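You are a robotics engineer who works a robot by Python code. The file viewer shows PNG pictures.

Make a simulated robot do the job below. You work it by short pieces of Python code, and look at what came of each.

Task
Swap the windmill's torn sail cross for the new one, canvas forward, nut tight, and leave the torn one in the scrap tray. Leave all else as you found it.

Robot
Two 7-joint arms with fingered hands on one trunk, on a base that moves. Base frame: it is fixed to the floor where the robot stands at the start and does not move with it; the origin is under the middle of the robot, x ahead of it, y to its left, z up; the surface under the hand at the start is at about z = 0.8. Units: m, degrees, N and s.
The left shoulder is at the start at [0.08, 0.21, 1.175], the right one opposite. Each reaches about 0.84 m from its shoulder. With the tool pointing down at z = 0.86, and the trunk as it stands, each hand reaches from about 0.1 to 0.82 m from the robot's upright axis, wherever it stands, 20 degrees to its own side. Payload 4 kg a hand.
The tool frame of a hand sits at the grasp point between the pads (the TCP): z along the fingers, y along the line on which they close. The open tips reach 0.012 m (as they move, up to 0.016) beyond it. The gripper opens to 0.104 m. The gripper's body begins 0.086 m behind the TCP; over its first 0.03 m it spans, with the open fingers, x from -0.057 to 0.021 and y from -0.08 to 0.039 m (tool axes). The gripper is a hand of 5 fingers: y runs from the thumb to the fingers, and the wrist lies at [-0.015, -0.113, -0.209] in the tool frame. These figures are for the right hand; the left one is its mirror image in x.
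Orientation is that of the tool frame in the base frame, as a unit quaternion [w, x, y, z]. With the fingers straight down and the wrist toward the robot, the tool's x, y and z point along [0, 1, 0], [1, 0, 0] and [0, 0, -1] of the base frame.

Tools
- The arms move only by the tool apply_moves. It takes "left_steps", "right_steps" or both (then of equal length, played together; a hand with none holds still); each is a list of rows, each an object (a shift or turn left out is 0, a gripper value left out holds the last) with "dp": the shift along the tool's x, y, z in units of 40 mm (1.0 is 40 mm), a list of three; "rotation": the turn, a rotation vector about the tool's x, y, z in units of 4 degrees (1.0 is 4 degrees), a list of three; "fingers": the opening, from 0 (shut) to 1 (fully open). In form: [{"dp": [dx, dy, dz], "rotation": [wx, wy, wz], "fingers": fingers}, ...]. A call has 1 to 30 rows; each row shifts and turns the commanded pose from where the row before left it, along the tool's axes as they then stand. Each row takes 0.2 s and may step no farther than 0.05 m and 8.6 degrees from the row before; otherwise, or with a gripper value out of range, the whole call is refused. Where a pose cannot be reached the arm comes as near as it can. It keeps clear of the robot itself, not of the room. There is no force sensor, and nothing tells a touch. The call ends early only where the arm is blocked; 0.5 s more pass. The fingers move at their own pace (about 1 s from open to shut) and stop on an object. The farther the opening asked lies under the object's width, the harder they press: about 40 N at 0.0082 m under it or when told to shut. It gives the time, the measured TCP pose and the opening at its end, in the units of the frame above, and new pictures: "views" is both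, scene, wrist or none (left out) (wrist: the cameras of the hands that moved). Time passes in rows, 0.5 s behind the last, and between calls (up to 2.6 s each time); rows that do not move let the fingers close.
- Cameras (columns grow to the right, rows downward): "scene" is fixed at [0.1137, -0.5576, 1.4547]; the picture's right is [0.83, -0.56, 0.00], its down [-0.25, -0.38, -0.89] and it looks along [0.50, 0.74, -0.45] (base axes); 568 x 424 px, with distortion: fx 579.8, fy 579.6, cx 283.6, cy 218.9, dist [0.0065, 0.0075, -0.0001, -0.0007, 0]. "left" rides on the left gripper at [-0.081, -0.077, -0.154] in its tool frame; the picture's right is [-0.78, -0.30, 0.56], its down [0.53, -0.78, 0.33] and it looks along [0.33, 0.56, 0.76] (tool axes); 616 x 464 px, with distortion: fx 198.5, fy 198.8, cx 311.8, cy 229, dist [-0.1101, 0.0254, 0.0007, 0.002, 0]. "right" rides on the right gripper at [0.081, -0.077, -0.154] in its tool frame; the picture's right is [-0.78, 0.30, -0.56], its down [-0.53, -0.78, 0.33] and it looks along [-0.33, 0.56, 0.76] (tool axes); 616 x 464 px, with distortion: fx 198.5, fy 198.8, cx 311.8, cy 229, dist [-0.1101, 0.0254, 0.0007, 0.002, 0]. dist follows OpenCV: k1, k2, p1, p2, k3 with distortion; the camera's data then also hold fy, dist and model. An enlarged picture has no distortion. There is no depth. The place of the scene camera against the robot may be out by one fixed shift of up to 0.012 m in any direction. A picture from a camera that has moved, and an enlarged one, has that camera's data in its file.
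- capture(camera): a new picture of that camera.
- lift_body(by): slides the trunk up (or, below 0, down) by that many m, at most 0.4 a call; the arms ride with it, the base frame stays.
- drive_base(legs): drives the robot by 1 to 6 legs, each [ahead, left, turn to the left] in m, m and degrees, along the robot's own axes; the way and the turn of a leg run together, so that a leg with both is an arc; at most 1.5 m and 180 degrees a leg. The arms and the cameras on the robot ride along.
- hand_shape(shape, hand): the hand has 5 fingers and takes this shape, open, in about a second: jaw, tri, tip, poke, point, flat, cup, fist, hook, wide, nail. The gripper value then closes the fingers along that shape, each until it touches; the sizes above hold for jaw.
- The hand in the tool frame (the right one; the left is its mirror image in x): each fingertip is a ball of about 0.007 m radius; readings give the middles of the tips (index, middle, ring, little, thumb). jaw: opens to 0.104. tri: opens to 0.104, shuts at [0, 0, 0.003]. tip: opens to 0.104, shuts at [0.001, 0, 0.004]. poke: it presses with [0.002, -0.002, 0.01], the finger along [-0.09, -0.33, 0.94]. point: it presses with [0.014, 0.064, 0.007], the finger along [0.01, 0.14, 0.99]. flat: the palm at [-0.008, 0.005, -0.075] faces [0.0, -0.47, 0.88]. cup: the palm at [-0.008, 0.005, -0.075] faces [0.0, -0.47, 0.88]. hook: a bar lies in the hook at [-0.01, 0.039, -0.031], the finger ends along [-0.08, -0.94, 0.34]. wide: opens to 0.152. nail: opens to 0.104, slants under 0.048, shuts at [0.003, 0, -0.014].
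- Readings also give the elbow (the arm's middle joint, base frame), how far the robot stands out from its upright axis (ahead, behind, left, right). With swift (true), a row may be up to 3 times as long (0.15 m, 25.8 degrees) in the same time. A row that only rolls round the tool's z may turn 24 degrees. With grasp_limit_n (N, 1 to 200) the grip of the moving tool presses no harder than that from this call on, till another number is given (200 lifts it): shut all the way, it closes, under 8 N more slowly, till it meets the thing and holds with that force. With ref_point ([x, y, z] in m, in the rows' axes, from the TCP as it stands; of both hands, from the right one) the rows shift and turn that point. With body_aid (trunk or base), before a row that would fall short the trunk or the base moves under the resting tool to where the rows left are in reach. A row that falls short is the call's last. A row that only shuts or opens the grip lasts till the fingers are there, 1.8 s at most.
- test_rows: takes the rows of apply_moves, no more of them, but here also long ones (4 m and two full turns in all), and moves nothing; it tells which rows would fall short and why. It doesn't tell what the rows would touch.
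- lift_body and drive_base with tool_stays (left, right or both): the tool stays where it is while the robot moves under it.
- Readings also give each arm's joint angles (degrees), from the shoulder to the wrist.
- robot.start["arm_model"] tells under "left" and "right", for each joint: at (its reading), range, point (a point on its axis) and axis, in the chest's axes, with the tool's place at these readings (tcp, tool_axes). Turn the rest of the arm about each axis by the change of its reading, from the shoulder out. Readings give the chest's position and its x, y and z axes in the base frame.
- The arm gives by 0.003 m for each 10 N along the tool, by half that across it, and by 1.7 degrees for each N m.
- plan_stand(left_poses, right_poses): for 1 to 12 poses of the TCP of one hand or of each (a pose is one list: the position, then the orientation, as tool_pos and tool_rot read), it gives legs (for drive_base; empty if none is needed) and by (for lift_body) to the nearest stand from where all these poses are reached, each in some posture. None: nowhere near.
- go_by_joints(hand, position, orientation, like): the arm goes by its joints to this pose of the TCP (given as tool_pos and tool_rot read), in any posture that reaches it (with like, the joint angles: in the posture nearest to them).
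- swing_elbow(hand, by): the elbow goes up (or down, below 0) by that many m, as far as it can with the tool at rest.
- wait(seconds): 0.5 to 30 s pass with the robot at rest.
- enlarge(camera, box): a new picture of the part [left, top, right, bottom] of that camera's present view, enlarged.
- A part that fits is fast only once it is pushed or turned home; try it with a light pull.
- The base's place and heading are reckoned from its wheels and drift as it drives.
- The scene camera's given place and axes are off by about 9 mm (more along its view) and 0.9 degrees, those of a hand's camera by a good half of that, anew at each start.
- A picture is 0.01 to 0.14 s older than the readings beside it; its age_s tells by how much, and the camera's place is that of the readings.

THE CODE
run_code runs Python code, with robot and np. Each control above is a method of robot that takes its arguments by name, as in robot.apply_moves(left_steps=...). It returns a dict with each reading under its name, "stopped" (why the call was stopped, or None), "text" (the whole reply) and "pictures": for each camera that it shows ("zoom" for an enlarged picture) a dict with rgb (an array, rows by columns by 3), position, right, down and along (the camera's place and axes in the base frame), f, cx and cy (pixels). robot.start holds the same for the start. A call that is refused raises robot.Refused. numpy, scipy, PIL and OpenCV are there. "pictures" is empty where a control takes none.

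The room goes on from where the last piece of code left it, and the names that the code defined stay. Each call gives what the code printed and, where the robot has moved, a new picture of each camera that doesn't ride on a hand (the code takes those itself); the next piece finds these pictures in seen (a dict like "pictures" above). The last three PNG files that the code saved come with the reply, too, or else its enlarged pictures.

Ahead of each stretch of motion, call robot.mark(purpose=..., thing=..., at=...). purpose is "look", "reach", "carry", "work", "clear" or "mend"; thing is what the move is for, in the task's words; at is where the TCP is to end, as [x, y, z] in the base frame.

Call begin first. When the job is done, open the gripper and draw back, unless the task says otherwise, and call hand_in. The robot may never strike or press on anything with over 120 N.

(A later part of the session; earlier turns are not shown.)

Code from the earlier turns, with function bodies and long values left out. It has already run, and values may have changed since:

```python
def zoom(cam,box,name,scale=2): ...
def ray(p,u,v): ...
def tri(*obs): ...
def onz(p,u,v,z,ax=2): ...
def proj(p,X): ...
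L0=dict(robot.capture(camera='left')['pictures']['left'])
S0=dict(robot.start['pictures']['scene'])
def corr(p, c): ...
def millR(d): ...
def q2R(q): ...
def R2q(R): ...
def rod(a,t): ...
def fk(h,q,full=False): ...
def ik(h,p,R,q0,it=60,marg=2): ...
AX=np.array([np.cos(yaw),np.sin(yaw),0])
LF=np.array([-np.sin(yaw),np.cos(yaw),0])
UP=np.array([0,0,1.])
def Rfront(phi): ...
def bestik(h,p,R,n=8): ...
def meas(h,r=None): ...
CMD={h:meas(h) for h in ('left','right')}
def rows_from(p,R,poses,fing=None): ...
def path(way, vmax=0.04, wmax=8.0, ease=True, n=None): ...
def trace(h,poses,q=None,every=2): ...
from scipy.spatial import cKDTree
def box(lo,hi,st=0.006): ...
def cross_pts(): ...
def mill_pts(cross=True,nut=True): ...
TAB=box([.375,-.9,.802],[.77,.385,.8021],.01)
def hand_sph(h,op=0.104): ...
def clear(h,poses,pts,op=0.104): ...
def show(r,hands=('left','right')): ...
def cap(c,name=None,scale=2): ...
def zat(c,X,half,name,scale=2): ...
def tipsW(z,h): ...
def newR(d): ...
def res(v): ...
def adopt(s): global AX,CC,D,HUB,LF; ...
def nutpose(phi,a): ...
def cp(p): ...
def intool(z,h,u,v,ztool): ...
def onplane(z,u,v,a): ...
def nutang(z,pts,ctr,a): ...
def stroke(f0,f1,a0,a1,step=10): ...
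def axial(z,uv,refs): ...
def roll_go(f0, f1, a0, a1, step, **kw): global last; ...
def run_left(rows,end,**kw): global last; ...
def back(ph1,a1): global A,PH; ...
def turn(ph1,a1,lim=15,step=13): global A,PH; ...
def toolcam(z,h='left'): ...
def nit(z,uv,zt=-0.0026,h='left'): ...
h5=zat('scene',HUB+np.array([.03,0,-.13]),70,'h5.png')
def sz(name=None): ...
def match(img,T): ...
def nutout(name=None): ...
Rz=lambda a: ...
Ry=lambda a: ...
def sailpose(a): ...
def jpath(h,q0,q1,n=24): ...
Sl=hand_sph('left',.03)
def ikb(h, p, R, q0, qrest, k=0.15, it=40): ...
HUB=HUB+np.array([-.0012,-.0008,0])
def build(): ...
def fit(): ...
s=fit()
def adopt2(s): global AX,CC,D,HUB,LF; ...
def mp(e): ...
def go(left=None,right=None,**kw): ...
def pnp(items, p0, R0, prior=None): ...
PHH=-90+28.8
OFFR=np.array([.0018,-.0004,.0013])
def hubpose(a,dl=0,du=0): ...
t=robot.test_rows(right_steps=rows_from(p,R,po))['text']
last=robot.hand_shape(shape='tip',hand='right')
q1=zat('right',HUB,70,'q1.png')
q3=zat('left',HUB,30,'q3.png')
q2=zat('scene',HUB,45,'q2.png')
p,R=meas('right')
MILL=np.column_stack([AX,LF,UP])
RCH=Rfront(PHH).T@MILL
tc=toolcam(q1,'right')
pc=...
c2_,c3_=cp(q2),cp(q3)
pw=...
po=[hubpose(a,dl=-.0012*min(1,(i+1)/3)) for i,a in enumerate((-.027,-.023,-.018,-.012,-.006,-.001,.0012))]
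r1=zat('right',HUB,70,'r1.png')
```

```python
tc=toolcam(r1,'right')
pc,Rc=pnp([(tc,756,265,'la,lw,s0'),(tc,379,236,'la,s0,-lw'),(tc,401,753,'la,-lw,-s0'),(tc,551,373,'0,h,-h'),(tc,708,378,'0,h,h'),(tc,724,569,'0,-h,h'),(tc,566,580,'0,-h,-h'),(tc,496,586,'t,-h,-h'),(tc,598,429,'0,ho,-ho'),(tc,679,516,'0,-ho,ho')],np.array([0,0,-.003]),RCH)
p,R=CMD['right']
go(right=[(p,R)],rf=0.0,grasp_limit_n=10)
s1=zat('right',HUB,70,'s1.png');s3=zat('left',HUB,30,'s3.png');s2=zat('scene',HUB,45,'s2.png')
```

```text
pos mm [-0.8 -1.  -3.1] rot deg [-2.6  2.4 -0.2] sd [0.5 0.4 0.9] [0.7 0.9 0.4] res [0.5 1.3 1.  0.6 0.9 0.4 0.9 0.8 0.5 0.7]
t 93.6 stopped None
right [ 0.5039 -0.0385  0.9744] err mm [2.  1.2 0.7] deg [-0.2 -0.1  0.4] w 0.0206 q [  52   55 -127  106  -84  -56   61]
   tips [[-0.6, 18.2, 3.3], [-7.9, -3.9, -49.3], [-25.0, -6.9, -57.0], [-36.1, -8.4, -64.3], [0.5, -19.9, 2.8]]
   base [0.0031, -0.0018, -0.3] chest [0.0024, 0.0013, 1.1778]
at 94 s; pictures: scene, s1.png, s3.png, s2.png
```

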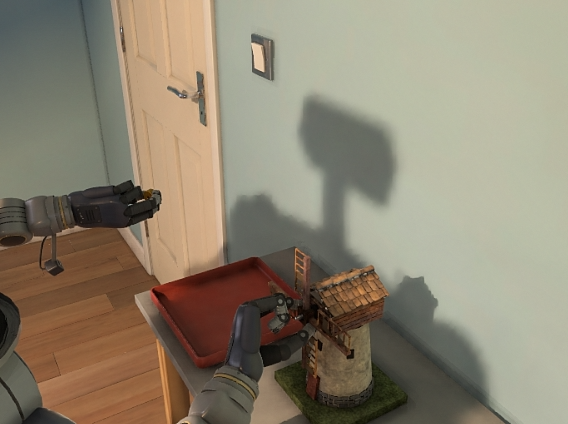

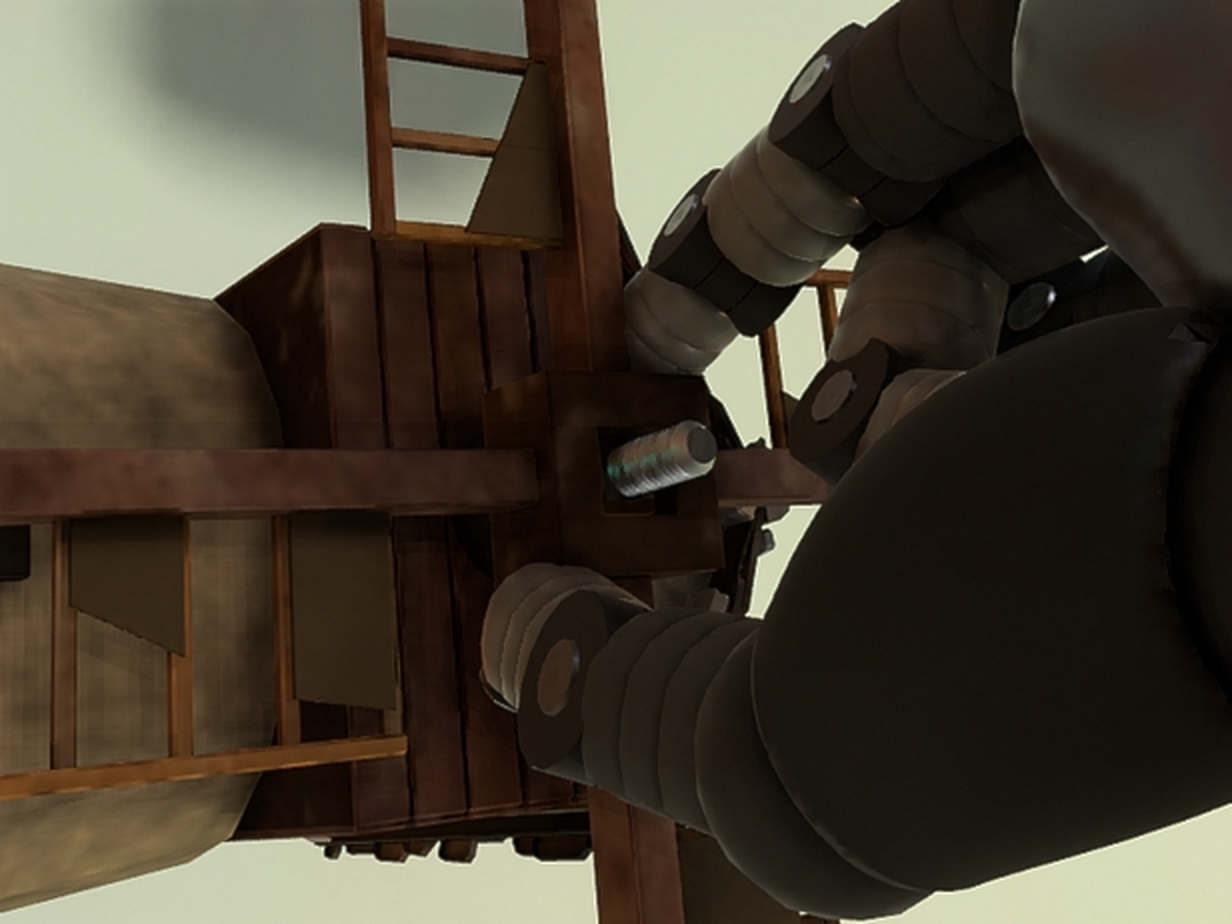

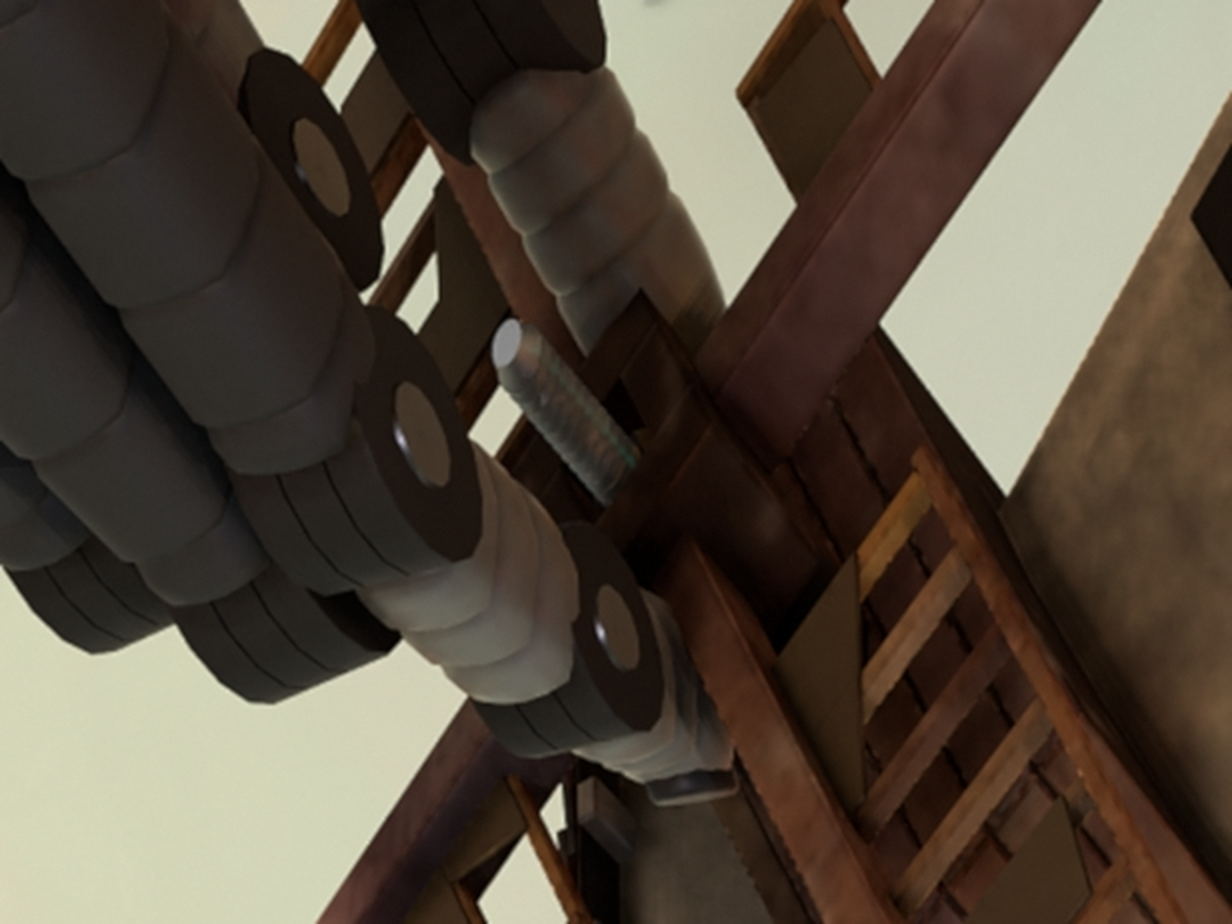

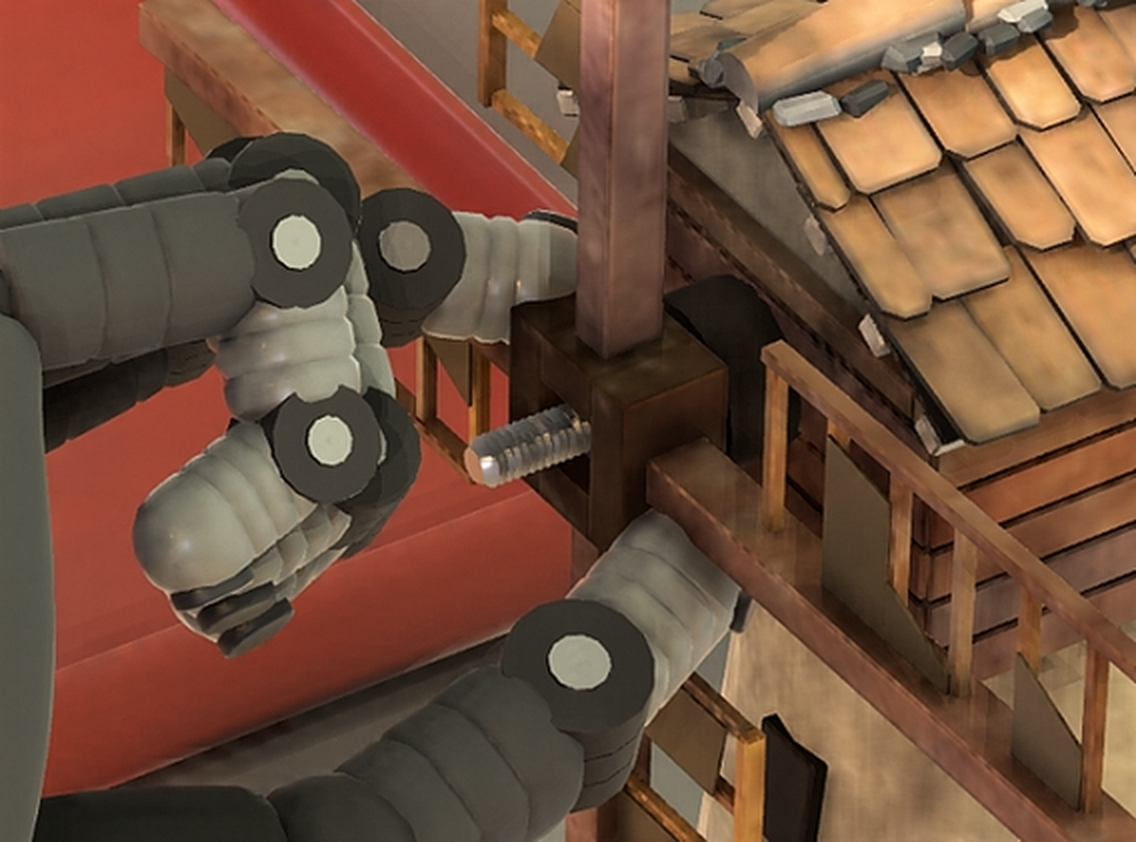

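```python
X=np.array([0.5055,0.0372]);
def zon(c,u,v,xy):
    o,d=ray(c,u,v);t=((xy-o[:2])@d[:2])/(d[:2]@d[:2]);return (o+d*t)
c5=cp(h5);Xt=onz(c5,224,396,0.815);print(Xt,zon(c5,224,456,Xt[:2]))
print('ties',s.x[-18:].reshape(-1,3))
TRAY=np.array([.535,.233,0]);Rt=Rz(-3.4)
rim=np.vstack([box([-.12,-.12,.805],[.12,-.113,.826]),box([-.12,.113,.805],[.12,.12,.826]),box([-.12,-.12,.805],[-.113,.12,.826]),box([.113,-.12,.805],[.12,.12,.826])])@Rt.T+TRAY
CP=cross_pts()
def cclear(poses,pc,Rc,pts):
    T=cKDTree(pts);return [int(1000*T.query(p+(pc+CP@Rc.T)@R.T)[0].min()) for p,R in poses]
pl,Rl=meas('left');LH=np.vstack([pl+(Sl[:,:3]+Sl[:,3:]*d)@Rl.T for d in np.vstack([np.eye(3),-np.eye(3)])])
p,R=CMD['right']
def pit(a,yw=0): return Rz(yw)@rod(LF,np.radians(a))@R
RT=pit(90,-33)
pull=[(p-d*AX,R) for d in (.002,.006,.012,.02,.029,.04)]
way=[pull[-1],(np.array([.447,.05,.975]),pit(18,0)),(np.array([.475,.165,.95]),pit(60,-12)),(np.array([.528,.226,.895]),pit(86,-30)),(np.array([.535,.233,.85]),RT)]
po=path(way,vmax=.04,wmax=8.2);print(len(po));trace('right',pull+po,every=3)
MP0=mill_pts(cross=False,nut=False)
print('cross-mill',cclear(po,np.array([0,0,-.003]),RCH,MP0));print('cross-tray/table',cclear(po,np.array([0,0,-.003]),RCH,np.vstack([rim,TAB])));print('cross-left',cclear(po,np.array([0,0,-.003]),RCH,LH))
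print('hand',clear('right',po,np.vstack([MP0,rim,TAB,LH]),0.03))
t=robot.test_rows(right_steps=rows_from(p,R,pull+po+[(np.array([.535,.233,.818]),RT)]))['text'];print(t[:200])
```

```text
[0.5042 0.0364 0.815 ] [0.5042 0.0364 0.7991]
ties [[ 0.5057  0.0379  0.8143]
 [ 0.4962 -0.1131  0.814 ]
 [ 0.4023  0.3865  0.8013]
 [ 0.7726  0.3619  0.8031]
 [ 0.6552  0.0273  0.8155]
 [ 0.6468 -0.1217  0.8139]]
15
0 [ 0.5   -0.04   0.974] [  52   54 -128  106  -84  -56   61] elb [ 0.22 -0.42  1.01] wr [ 0.29 -0.13  0.93] e 0.0
3 [ 0.482 -0.039  0.974] [  54   54 -131  108  -85  -58   59] elb [ 0.21 -0.42  1.01] wr [ 0.27 -0.13  0.93] e 0.0002
6 [ 0.459 -0.023  0.974] [  54   50 -132  112  -81  -58   52] elb [ 0.21 -0.41  1.  ] wr [ 0.24 -0.12  0.94] e 0.0
9 [0.448 0.069 0.974] [  30   31 -102  115  -45  -58   17] elb [ 0.21 -0.31  0.92] wr [ 0.23 -0.02  1.02] e 0.0
12 [0.461 0.132 0.962] [ -7  39 -66 103 -19 -76  15] elb [ 0.26 -0.21  0.94] wr [0.27 0.06 1.08] e 0.0001
15 [0.487 0.184 0.941] [-21  51 -50  83   0 -81  24] elb [ 0.29 -0.14  0.98] wr [0.34 0.12 1.12] e 0.0
18 [0.528 0.226 0.894] [-31  59 -39  54  10 -73  34] elb [ 0.3  -0.09  1.01] wr [0.42 0.17 1.1 ] e 0.0
20 [0.535 0.233 0.85 ] [-32  58 -37  46  10 -66  37] elb [ 0.29 -0.09  1.01] wr [0.44 0.17 1.06] e 0.0
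cross-mill [21, 32, 38, 39, 45, 57, 65, 67, 73, 84, 97, 111, 118, 108, 105]
cross-tray/table [76, 77, 79, 73, 63, 62, 65, 67, 70, 70, 68, 64, 56, 35, 25]
cross-left [258, 228, 192, 167, 147, 131, 119, 110, 104, 103, 110, 117, 118, 138, 149]
hand [23, 36, 65, 79, 91, 104, 116, 113, 110, 98, 67, 42, 28, 26, 25]
every row is in reach
right fingertips at the last pose, as now bent (base frame): [[0.551, 0.24, 0.814], [0.534, 0.224, 0.867], [0.539, 0.207, 0.875], [0.543, 0.197, 0.882], [0.517, 0.224, 0.815]]
at 94 s; pictures: scene
```

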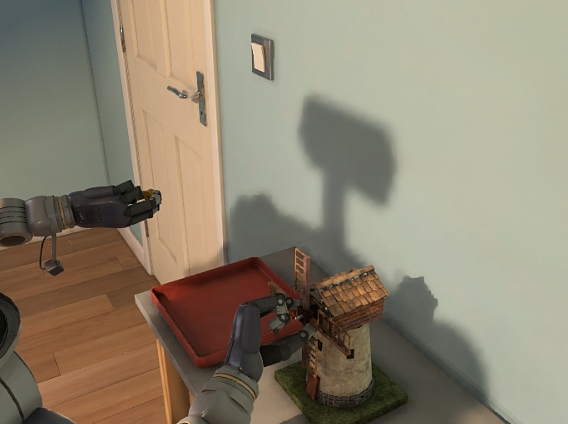

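```python
TAB=box([.375,-.9,.80],[.77,.385,.8001],.01)
RT=pit(90,-3)
way=[pull[-1],(np.array([.447,.05,.975]),pit(18,0)),(np.array([.475,.165,.95]),pit(60,-1)),(np.array([.528,.226,.895]),pit(86,-3)),(np.array([.535,.233,.85]),RT)]
poT=path(way,vmax=.04,wmax=8.2);print(len(poT));trace('right',pull+poT,every=4)
print('cross-mill',cclear(poT,np.array([0,0,-.003]),RCH,MP0));print('cross-tray/table',cclear(poT,np.array([0,0,-.003]),RCH,np.vstack([rim,TAB])))
print('hand-mill',clear('right',poT,MP0,0.03),'hand-left',clear('right',poT,LH,0.03))
t=robot.test_rows(right_steps=rows_from(p,R,pull+poT+[(np.array([.535,.233,.813]),RT)]))['text'];print(t[:20])
robot.mark(purpose='carry',thing='torn sail cross',at=[.535,.233,.816])
go(right=pull)
t1=zat('right',HUB-.02*AX,70,'t1.png');t3=zat('left',HUB-.01*AX,30,'t3.png');t2=zat('scene',HUB-.01*AX,45,'t2.png')
```

```text
14
0 [ 0.5   -0.04   0.974] [  52   54 -128  106  -84  -56   61] elb [ 0.22 -0.42  1.01] wr [ 0.29 -0.13  0.93] e 0.0
4 [ 0.473 -0.038  0.974] [  55   53 -132  110  -85  -59   58] elb [ 0.21 -0.42  1.01] wr [ 0.26 -0.13  0.93] e 0.0
8 [0.447 0.043 0.975] [  42   37 -116  116  -57  -55   28] elb [ 0.21 -0.35  0.95] wr [ 0.23 -0.05  0.99] e 0.0
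12 [0.462 0.134 0.962] [  0  41 -69 105  -9 -70  11] elb [ 0.27 -0.23  0.95] wr [0.28 0.04 1.09] e 0.0001
16 [0.515 0.213 0.917] [-18  58 -51  68  27 -67   8] elb [ 0.32 -0.15  1.01] wr [0.42 0.11 1.11] e 0.0001
19 [0.535 0.233 0.85 ] [-24  61 -46  44  40 -57  -1] elb [ 0.32 -0.12  1.02] wr [0.48 0.13 1.06] e 0.0
cross-mill [21, 32, 38, 37, 43, 55, 54, 57, 67, 83, 104, 117, 107, 103]
cross-tray/table [78, 79, 81, 73, 64, 63, 66, 69, 71, 69, 63, 55, 33, 24]
hand-mill [23, 37, 65, 79, 91, 103, 115, 122, 122, 124, 115, 96, 80, 74] hand-left [296, 266, 231, 204, 182, 163, 145, 130, 115, 106, 98, 84, 80, 79]
every row is in reac
t 95.3 stopped None
right [ 0.4622 -0.0373  0.9742] err mm [0.2 0.2 0.5] deg [-0.1 -0.3  0.2] w 0.0202 q [  55   53 -134  111  -86  -60   56]
   tips [[-0.6, 18.2, 3.3], [-8.5, -2.1, -58.9], [-25.6, -3.8, -65.7], [-36.6, -5.5, -71.0], [0.5, -19.9, 2.8]]
   base [0.0031, -0.0018, -0.3] chest [0.0022, 0.0012, 1.1778]
at 95 s; pictures: scene, t1.png, t3.png, t2.png
```

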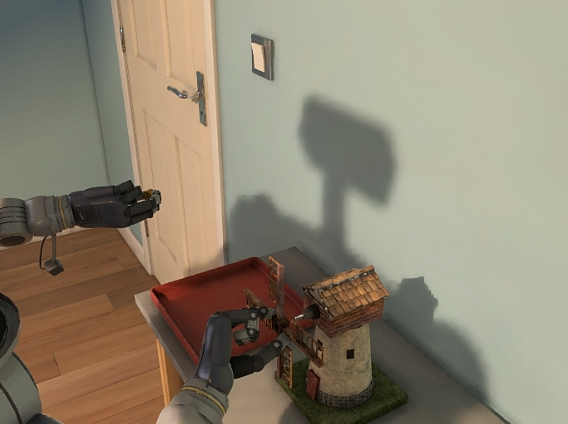

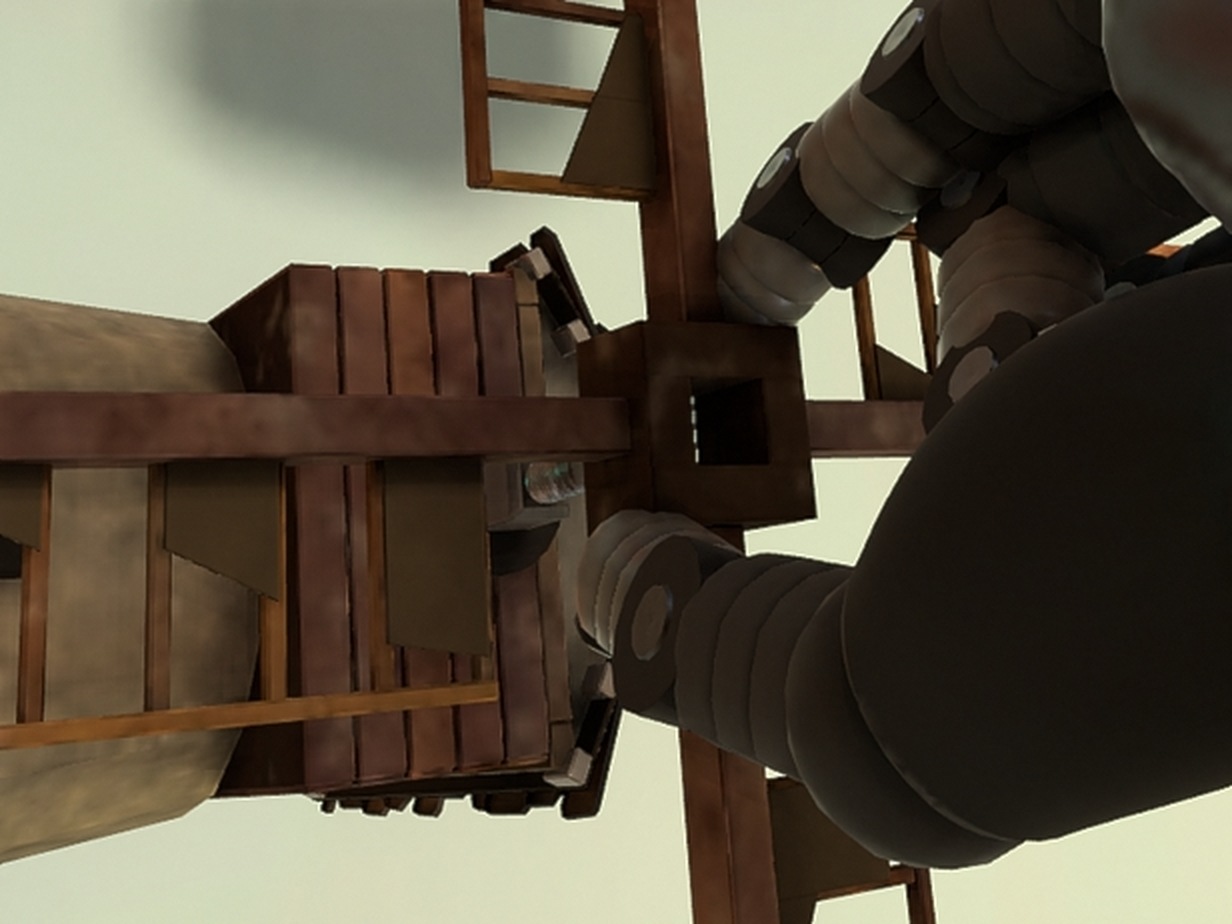

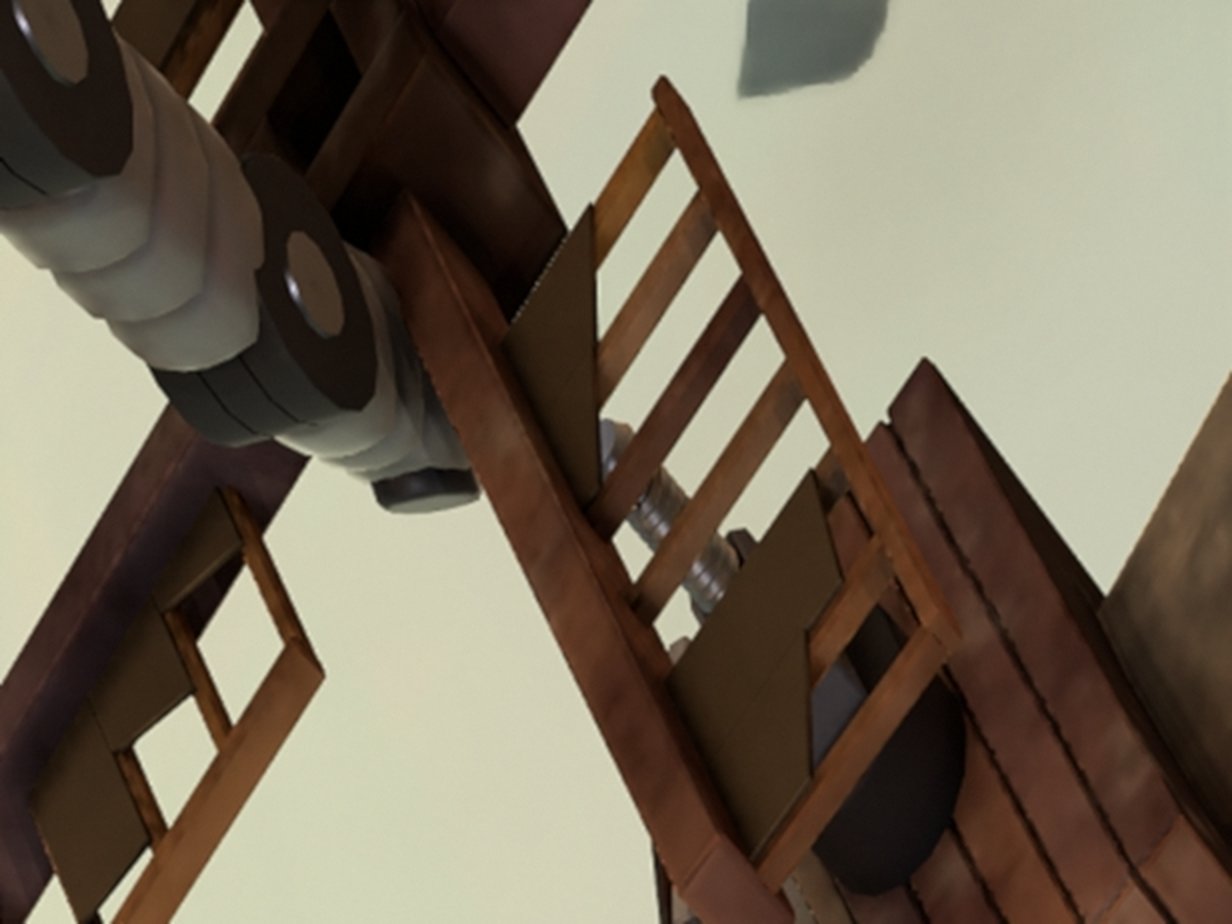

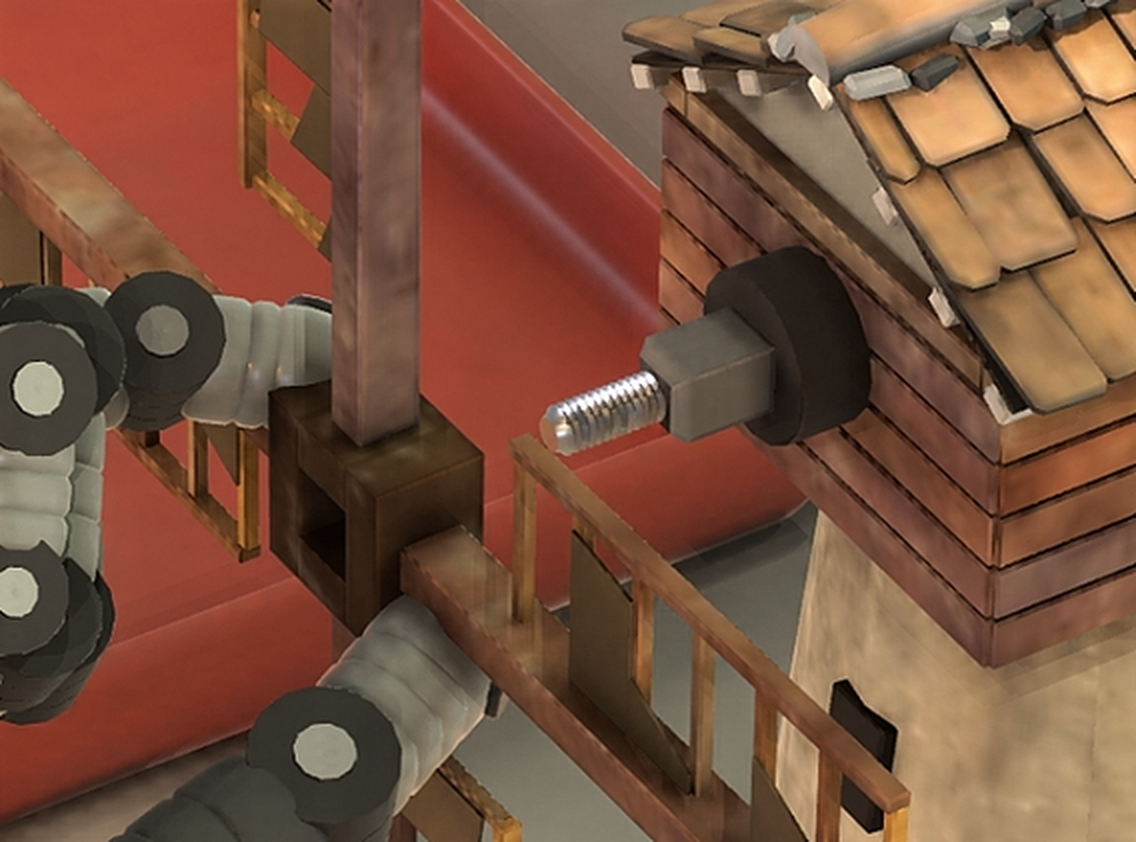

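```python
go(right=poT)
u1=cap('right','u1.png');u2=zat('scene',np.array([.535,.233,.82]),90,'u2.png');u3=zat('left',np.array([.535,.233,.82]),130,'u3.png')
```

```text
t 98.6 stopped None
right [0.5328 0.2349 0.851 ] err mm [-2.2  1.9  1. ] deg [-0.2  0.4  0.3] w 0.0204 q [-24  61 -47  45  40 -58   0]
   tips [[-0.6, 18.2, 3.3], [-8.5, -2.1, -58.9], [-25.6, -3.8, -65.7], [-36.6, -5.5, -71.0], [0.5, -19.9, 2.8]]
   base [0.0031, -0.0018, -0.3] chest [0.0029, 0.002, 1.1784]
at 99 s; pictures: scene, u1.png, u2.png, u3.png
```

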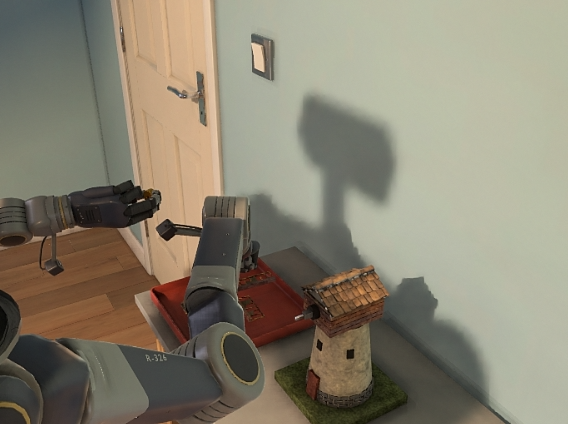

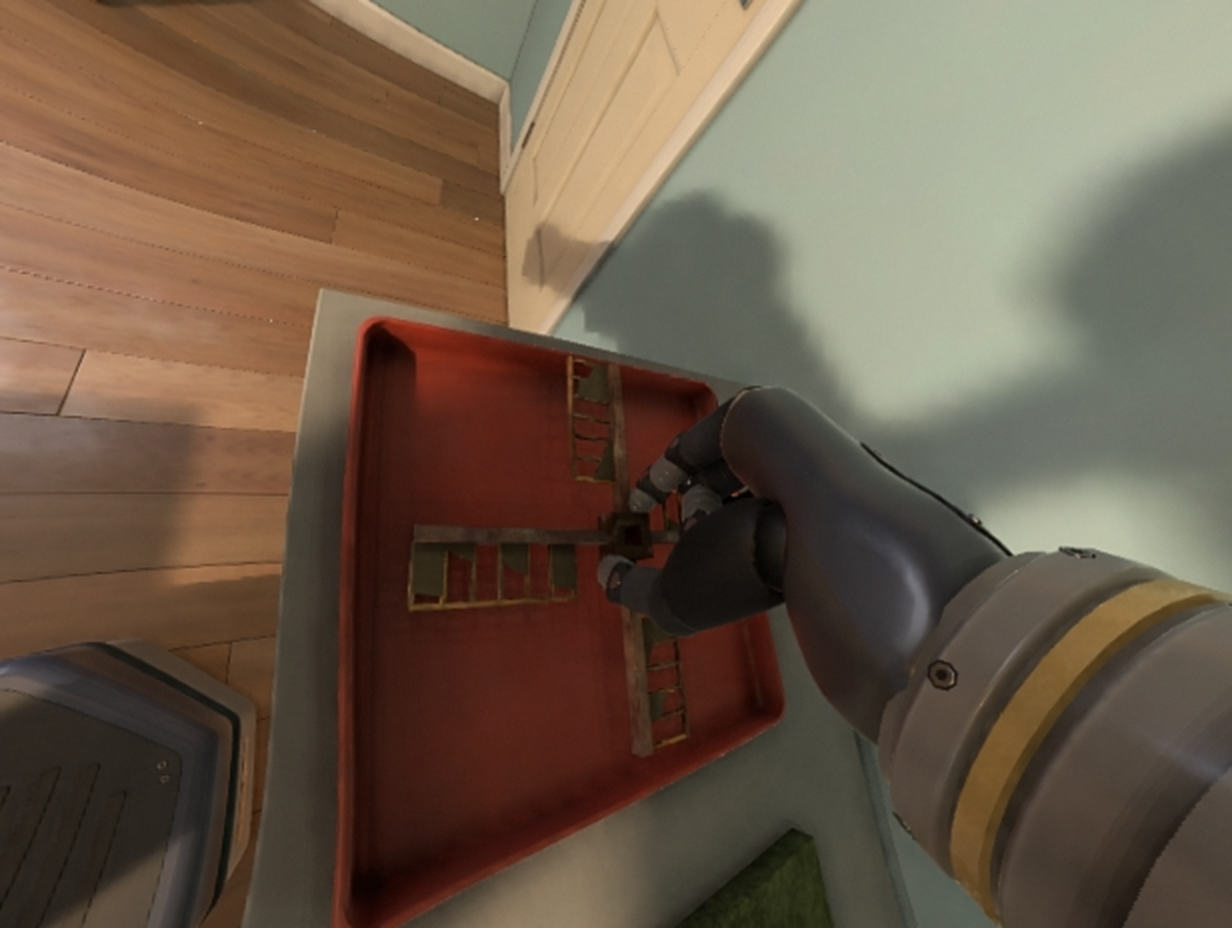

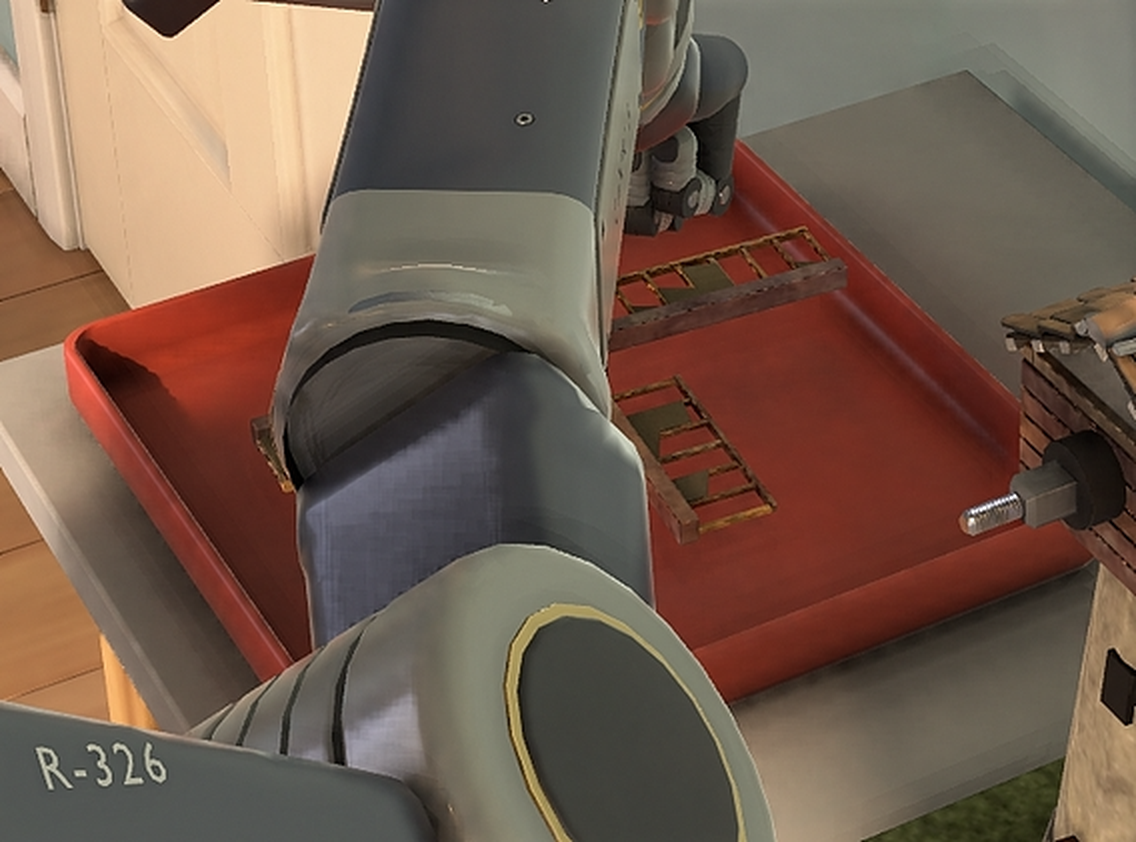

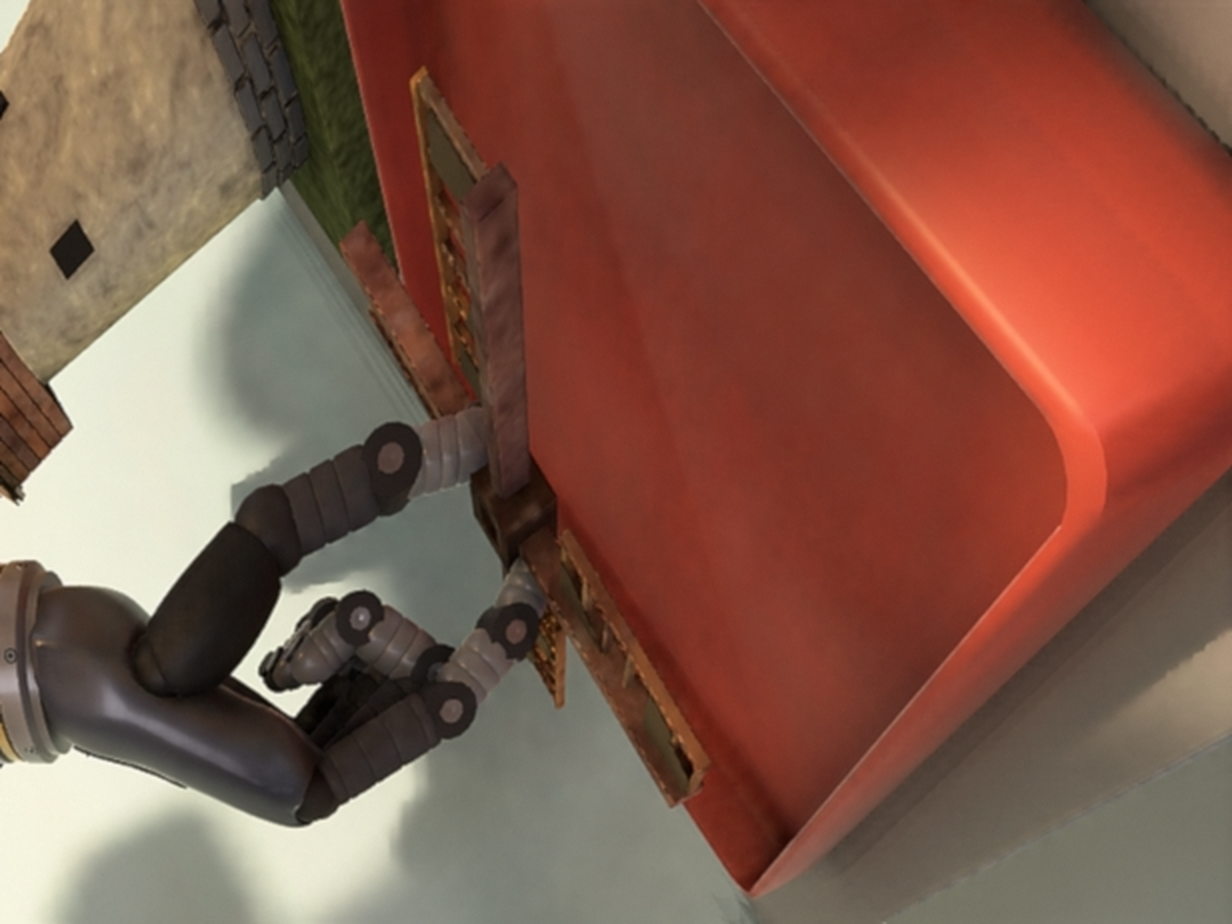

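```python
c=cp(u1);p,R=meas('right')
for nm,uv in [('front',(352,400)),('front',(338,700)),('left',(450,328)),('left',(650,368)),('right',(500,868)),('right',(700,765)),('back',(776,650)),('back',(717,396))]:
    print(nm,(Rt.T@(onz(c,*uv,.824)-p)*1000).round())
print('table corner',tri((c,321,289),(cp(S0),134,294),(cp(L0),712,714)))
print('rim corner',tri((c,372,320),(cp(u2),72,335),(cp(u3),1095,480)))
c5=cp(u2);Xt=onz(c5,66,345,0.824);print(Xt,zon(c5,70,402,Xt[:2]))
v1=zat('scene',HUB+.02*AX,45,'v1.png')
```

```text
front [-117.   68.  -27.]
front [-117.  -52.  -27.]
left [-75. 117. -27.]
left [ 61. 119. -27.]
right [ -63. -125.  -27.]
right [  44. -124.  -27.]
back [127. -82. -27.]
back [126. 108. -27.]
table corner (array([0.4016, 0.3859, 0.802 ]), array([0.0008, 0.0023, 0.0016]))
rim corner (array([0.4263, 0.3543, 0.8242]), array([0.0009, 0.001 , 0.0002]))
[0.4217 0.3509 0.824 ] [0.4208 0.3512 0.8025]
at 99 s; pictures: v1.png
```

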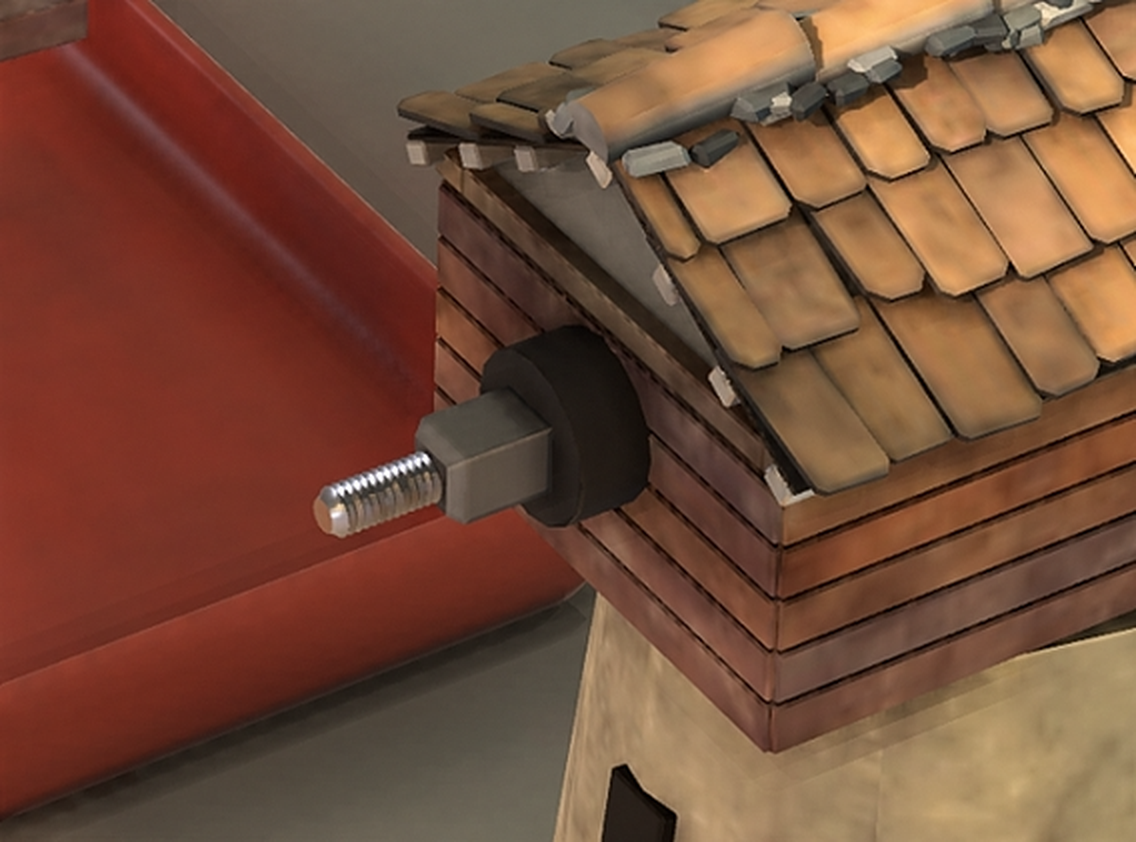

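```python
p,R=CMD['right'];tgt=p+Rt@np.array([.005,-.003,0])
po=[(np.r_[(p+(tgt-p)*min(1,(i+1)/2))[:2],z],R) for i,z in enumerate((.842,.831,.823,.818,.8155,.8142))]
go(right=po)
w1=zat('right',np.r_[tgt[:2],.812],70,'w1.png');w2=zat('scene',np.r_[tgt[:2],.812]+np.array([.04,-.04,0]),45,'w2.png');w3=zat('left',np.r_[tgt[:2],.812],50,'w3.png')
```

```text
t 99.9 stopped None
right [0.5393 0.2304 0.8167] err mm [-0.5  0.7  2.5] deg [0.1 0.2 0.3] w 0.0204 q [-24  59 -46  41  40 -53  -3]
   tips [[0.1, 17.0, 3.7], [-8.5, -2.1, -58.9], [-25.6, -3.8, -65.7], [-36.6, -5.5, -71.0], [0.5, -19.9, 2.8]]
   base [0.0031, -0.0018, -0.3] chest [0.0026, 0.0019, 1.1785]
at 100 s; pictures: scene, w1.png, w2.png, w3.png
```

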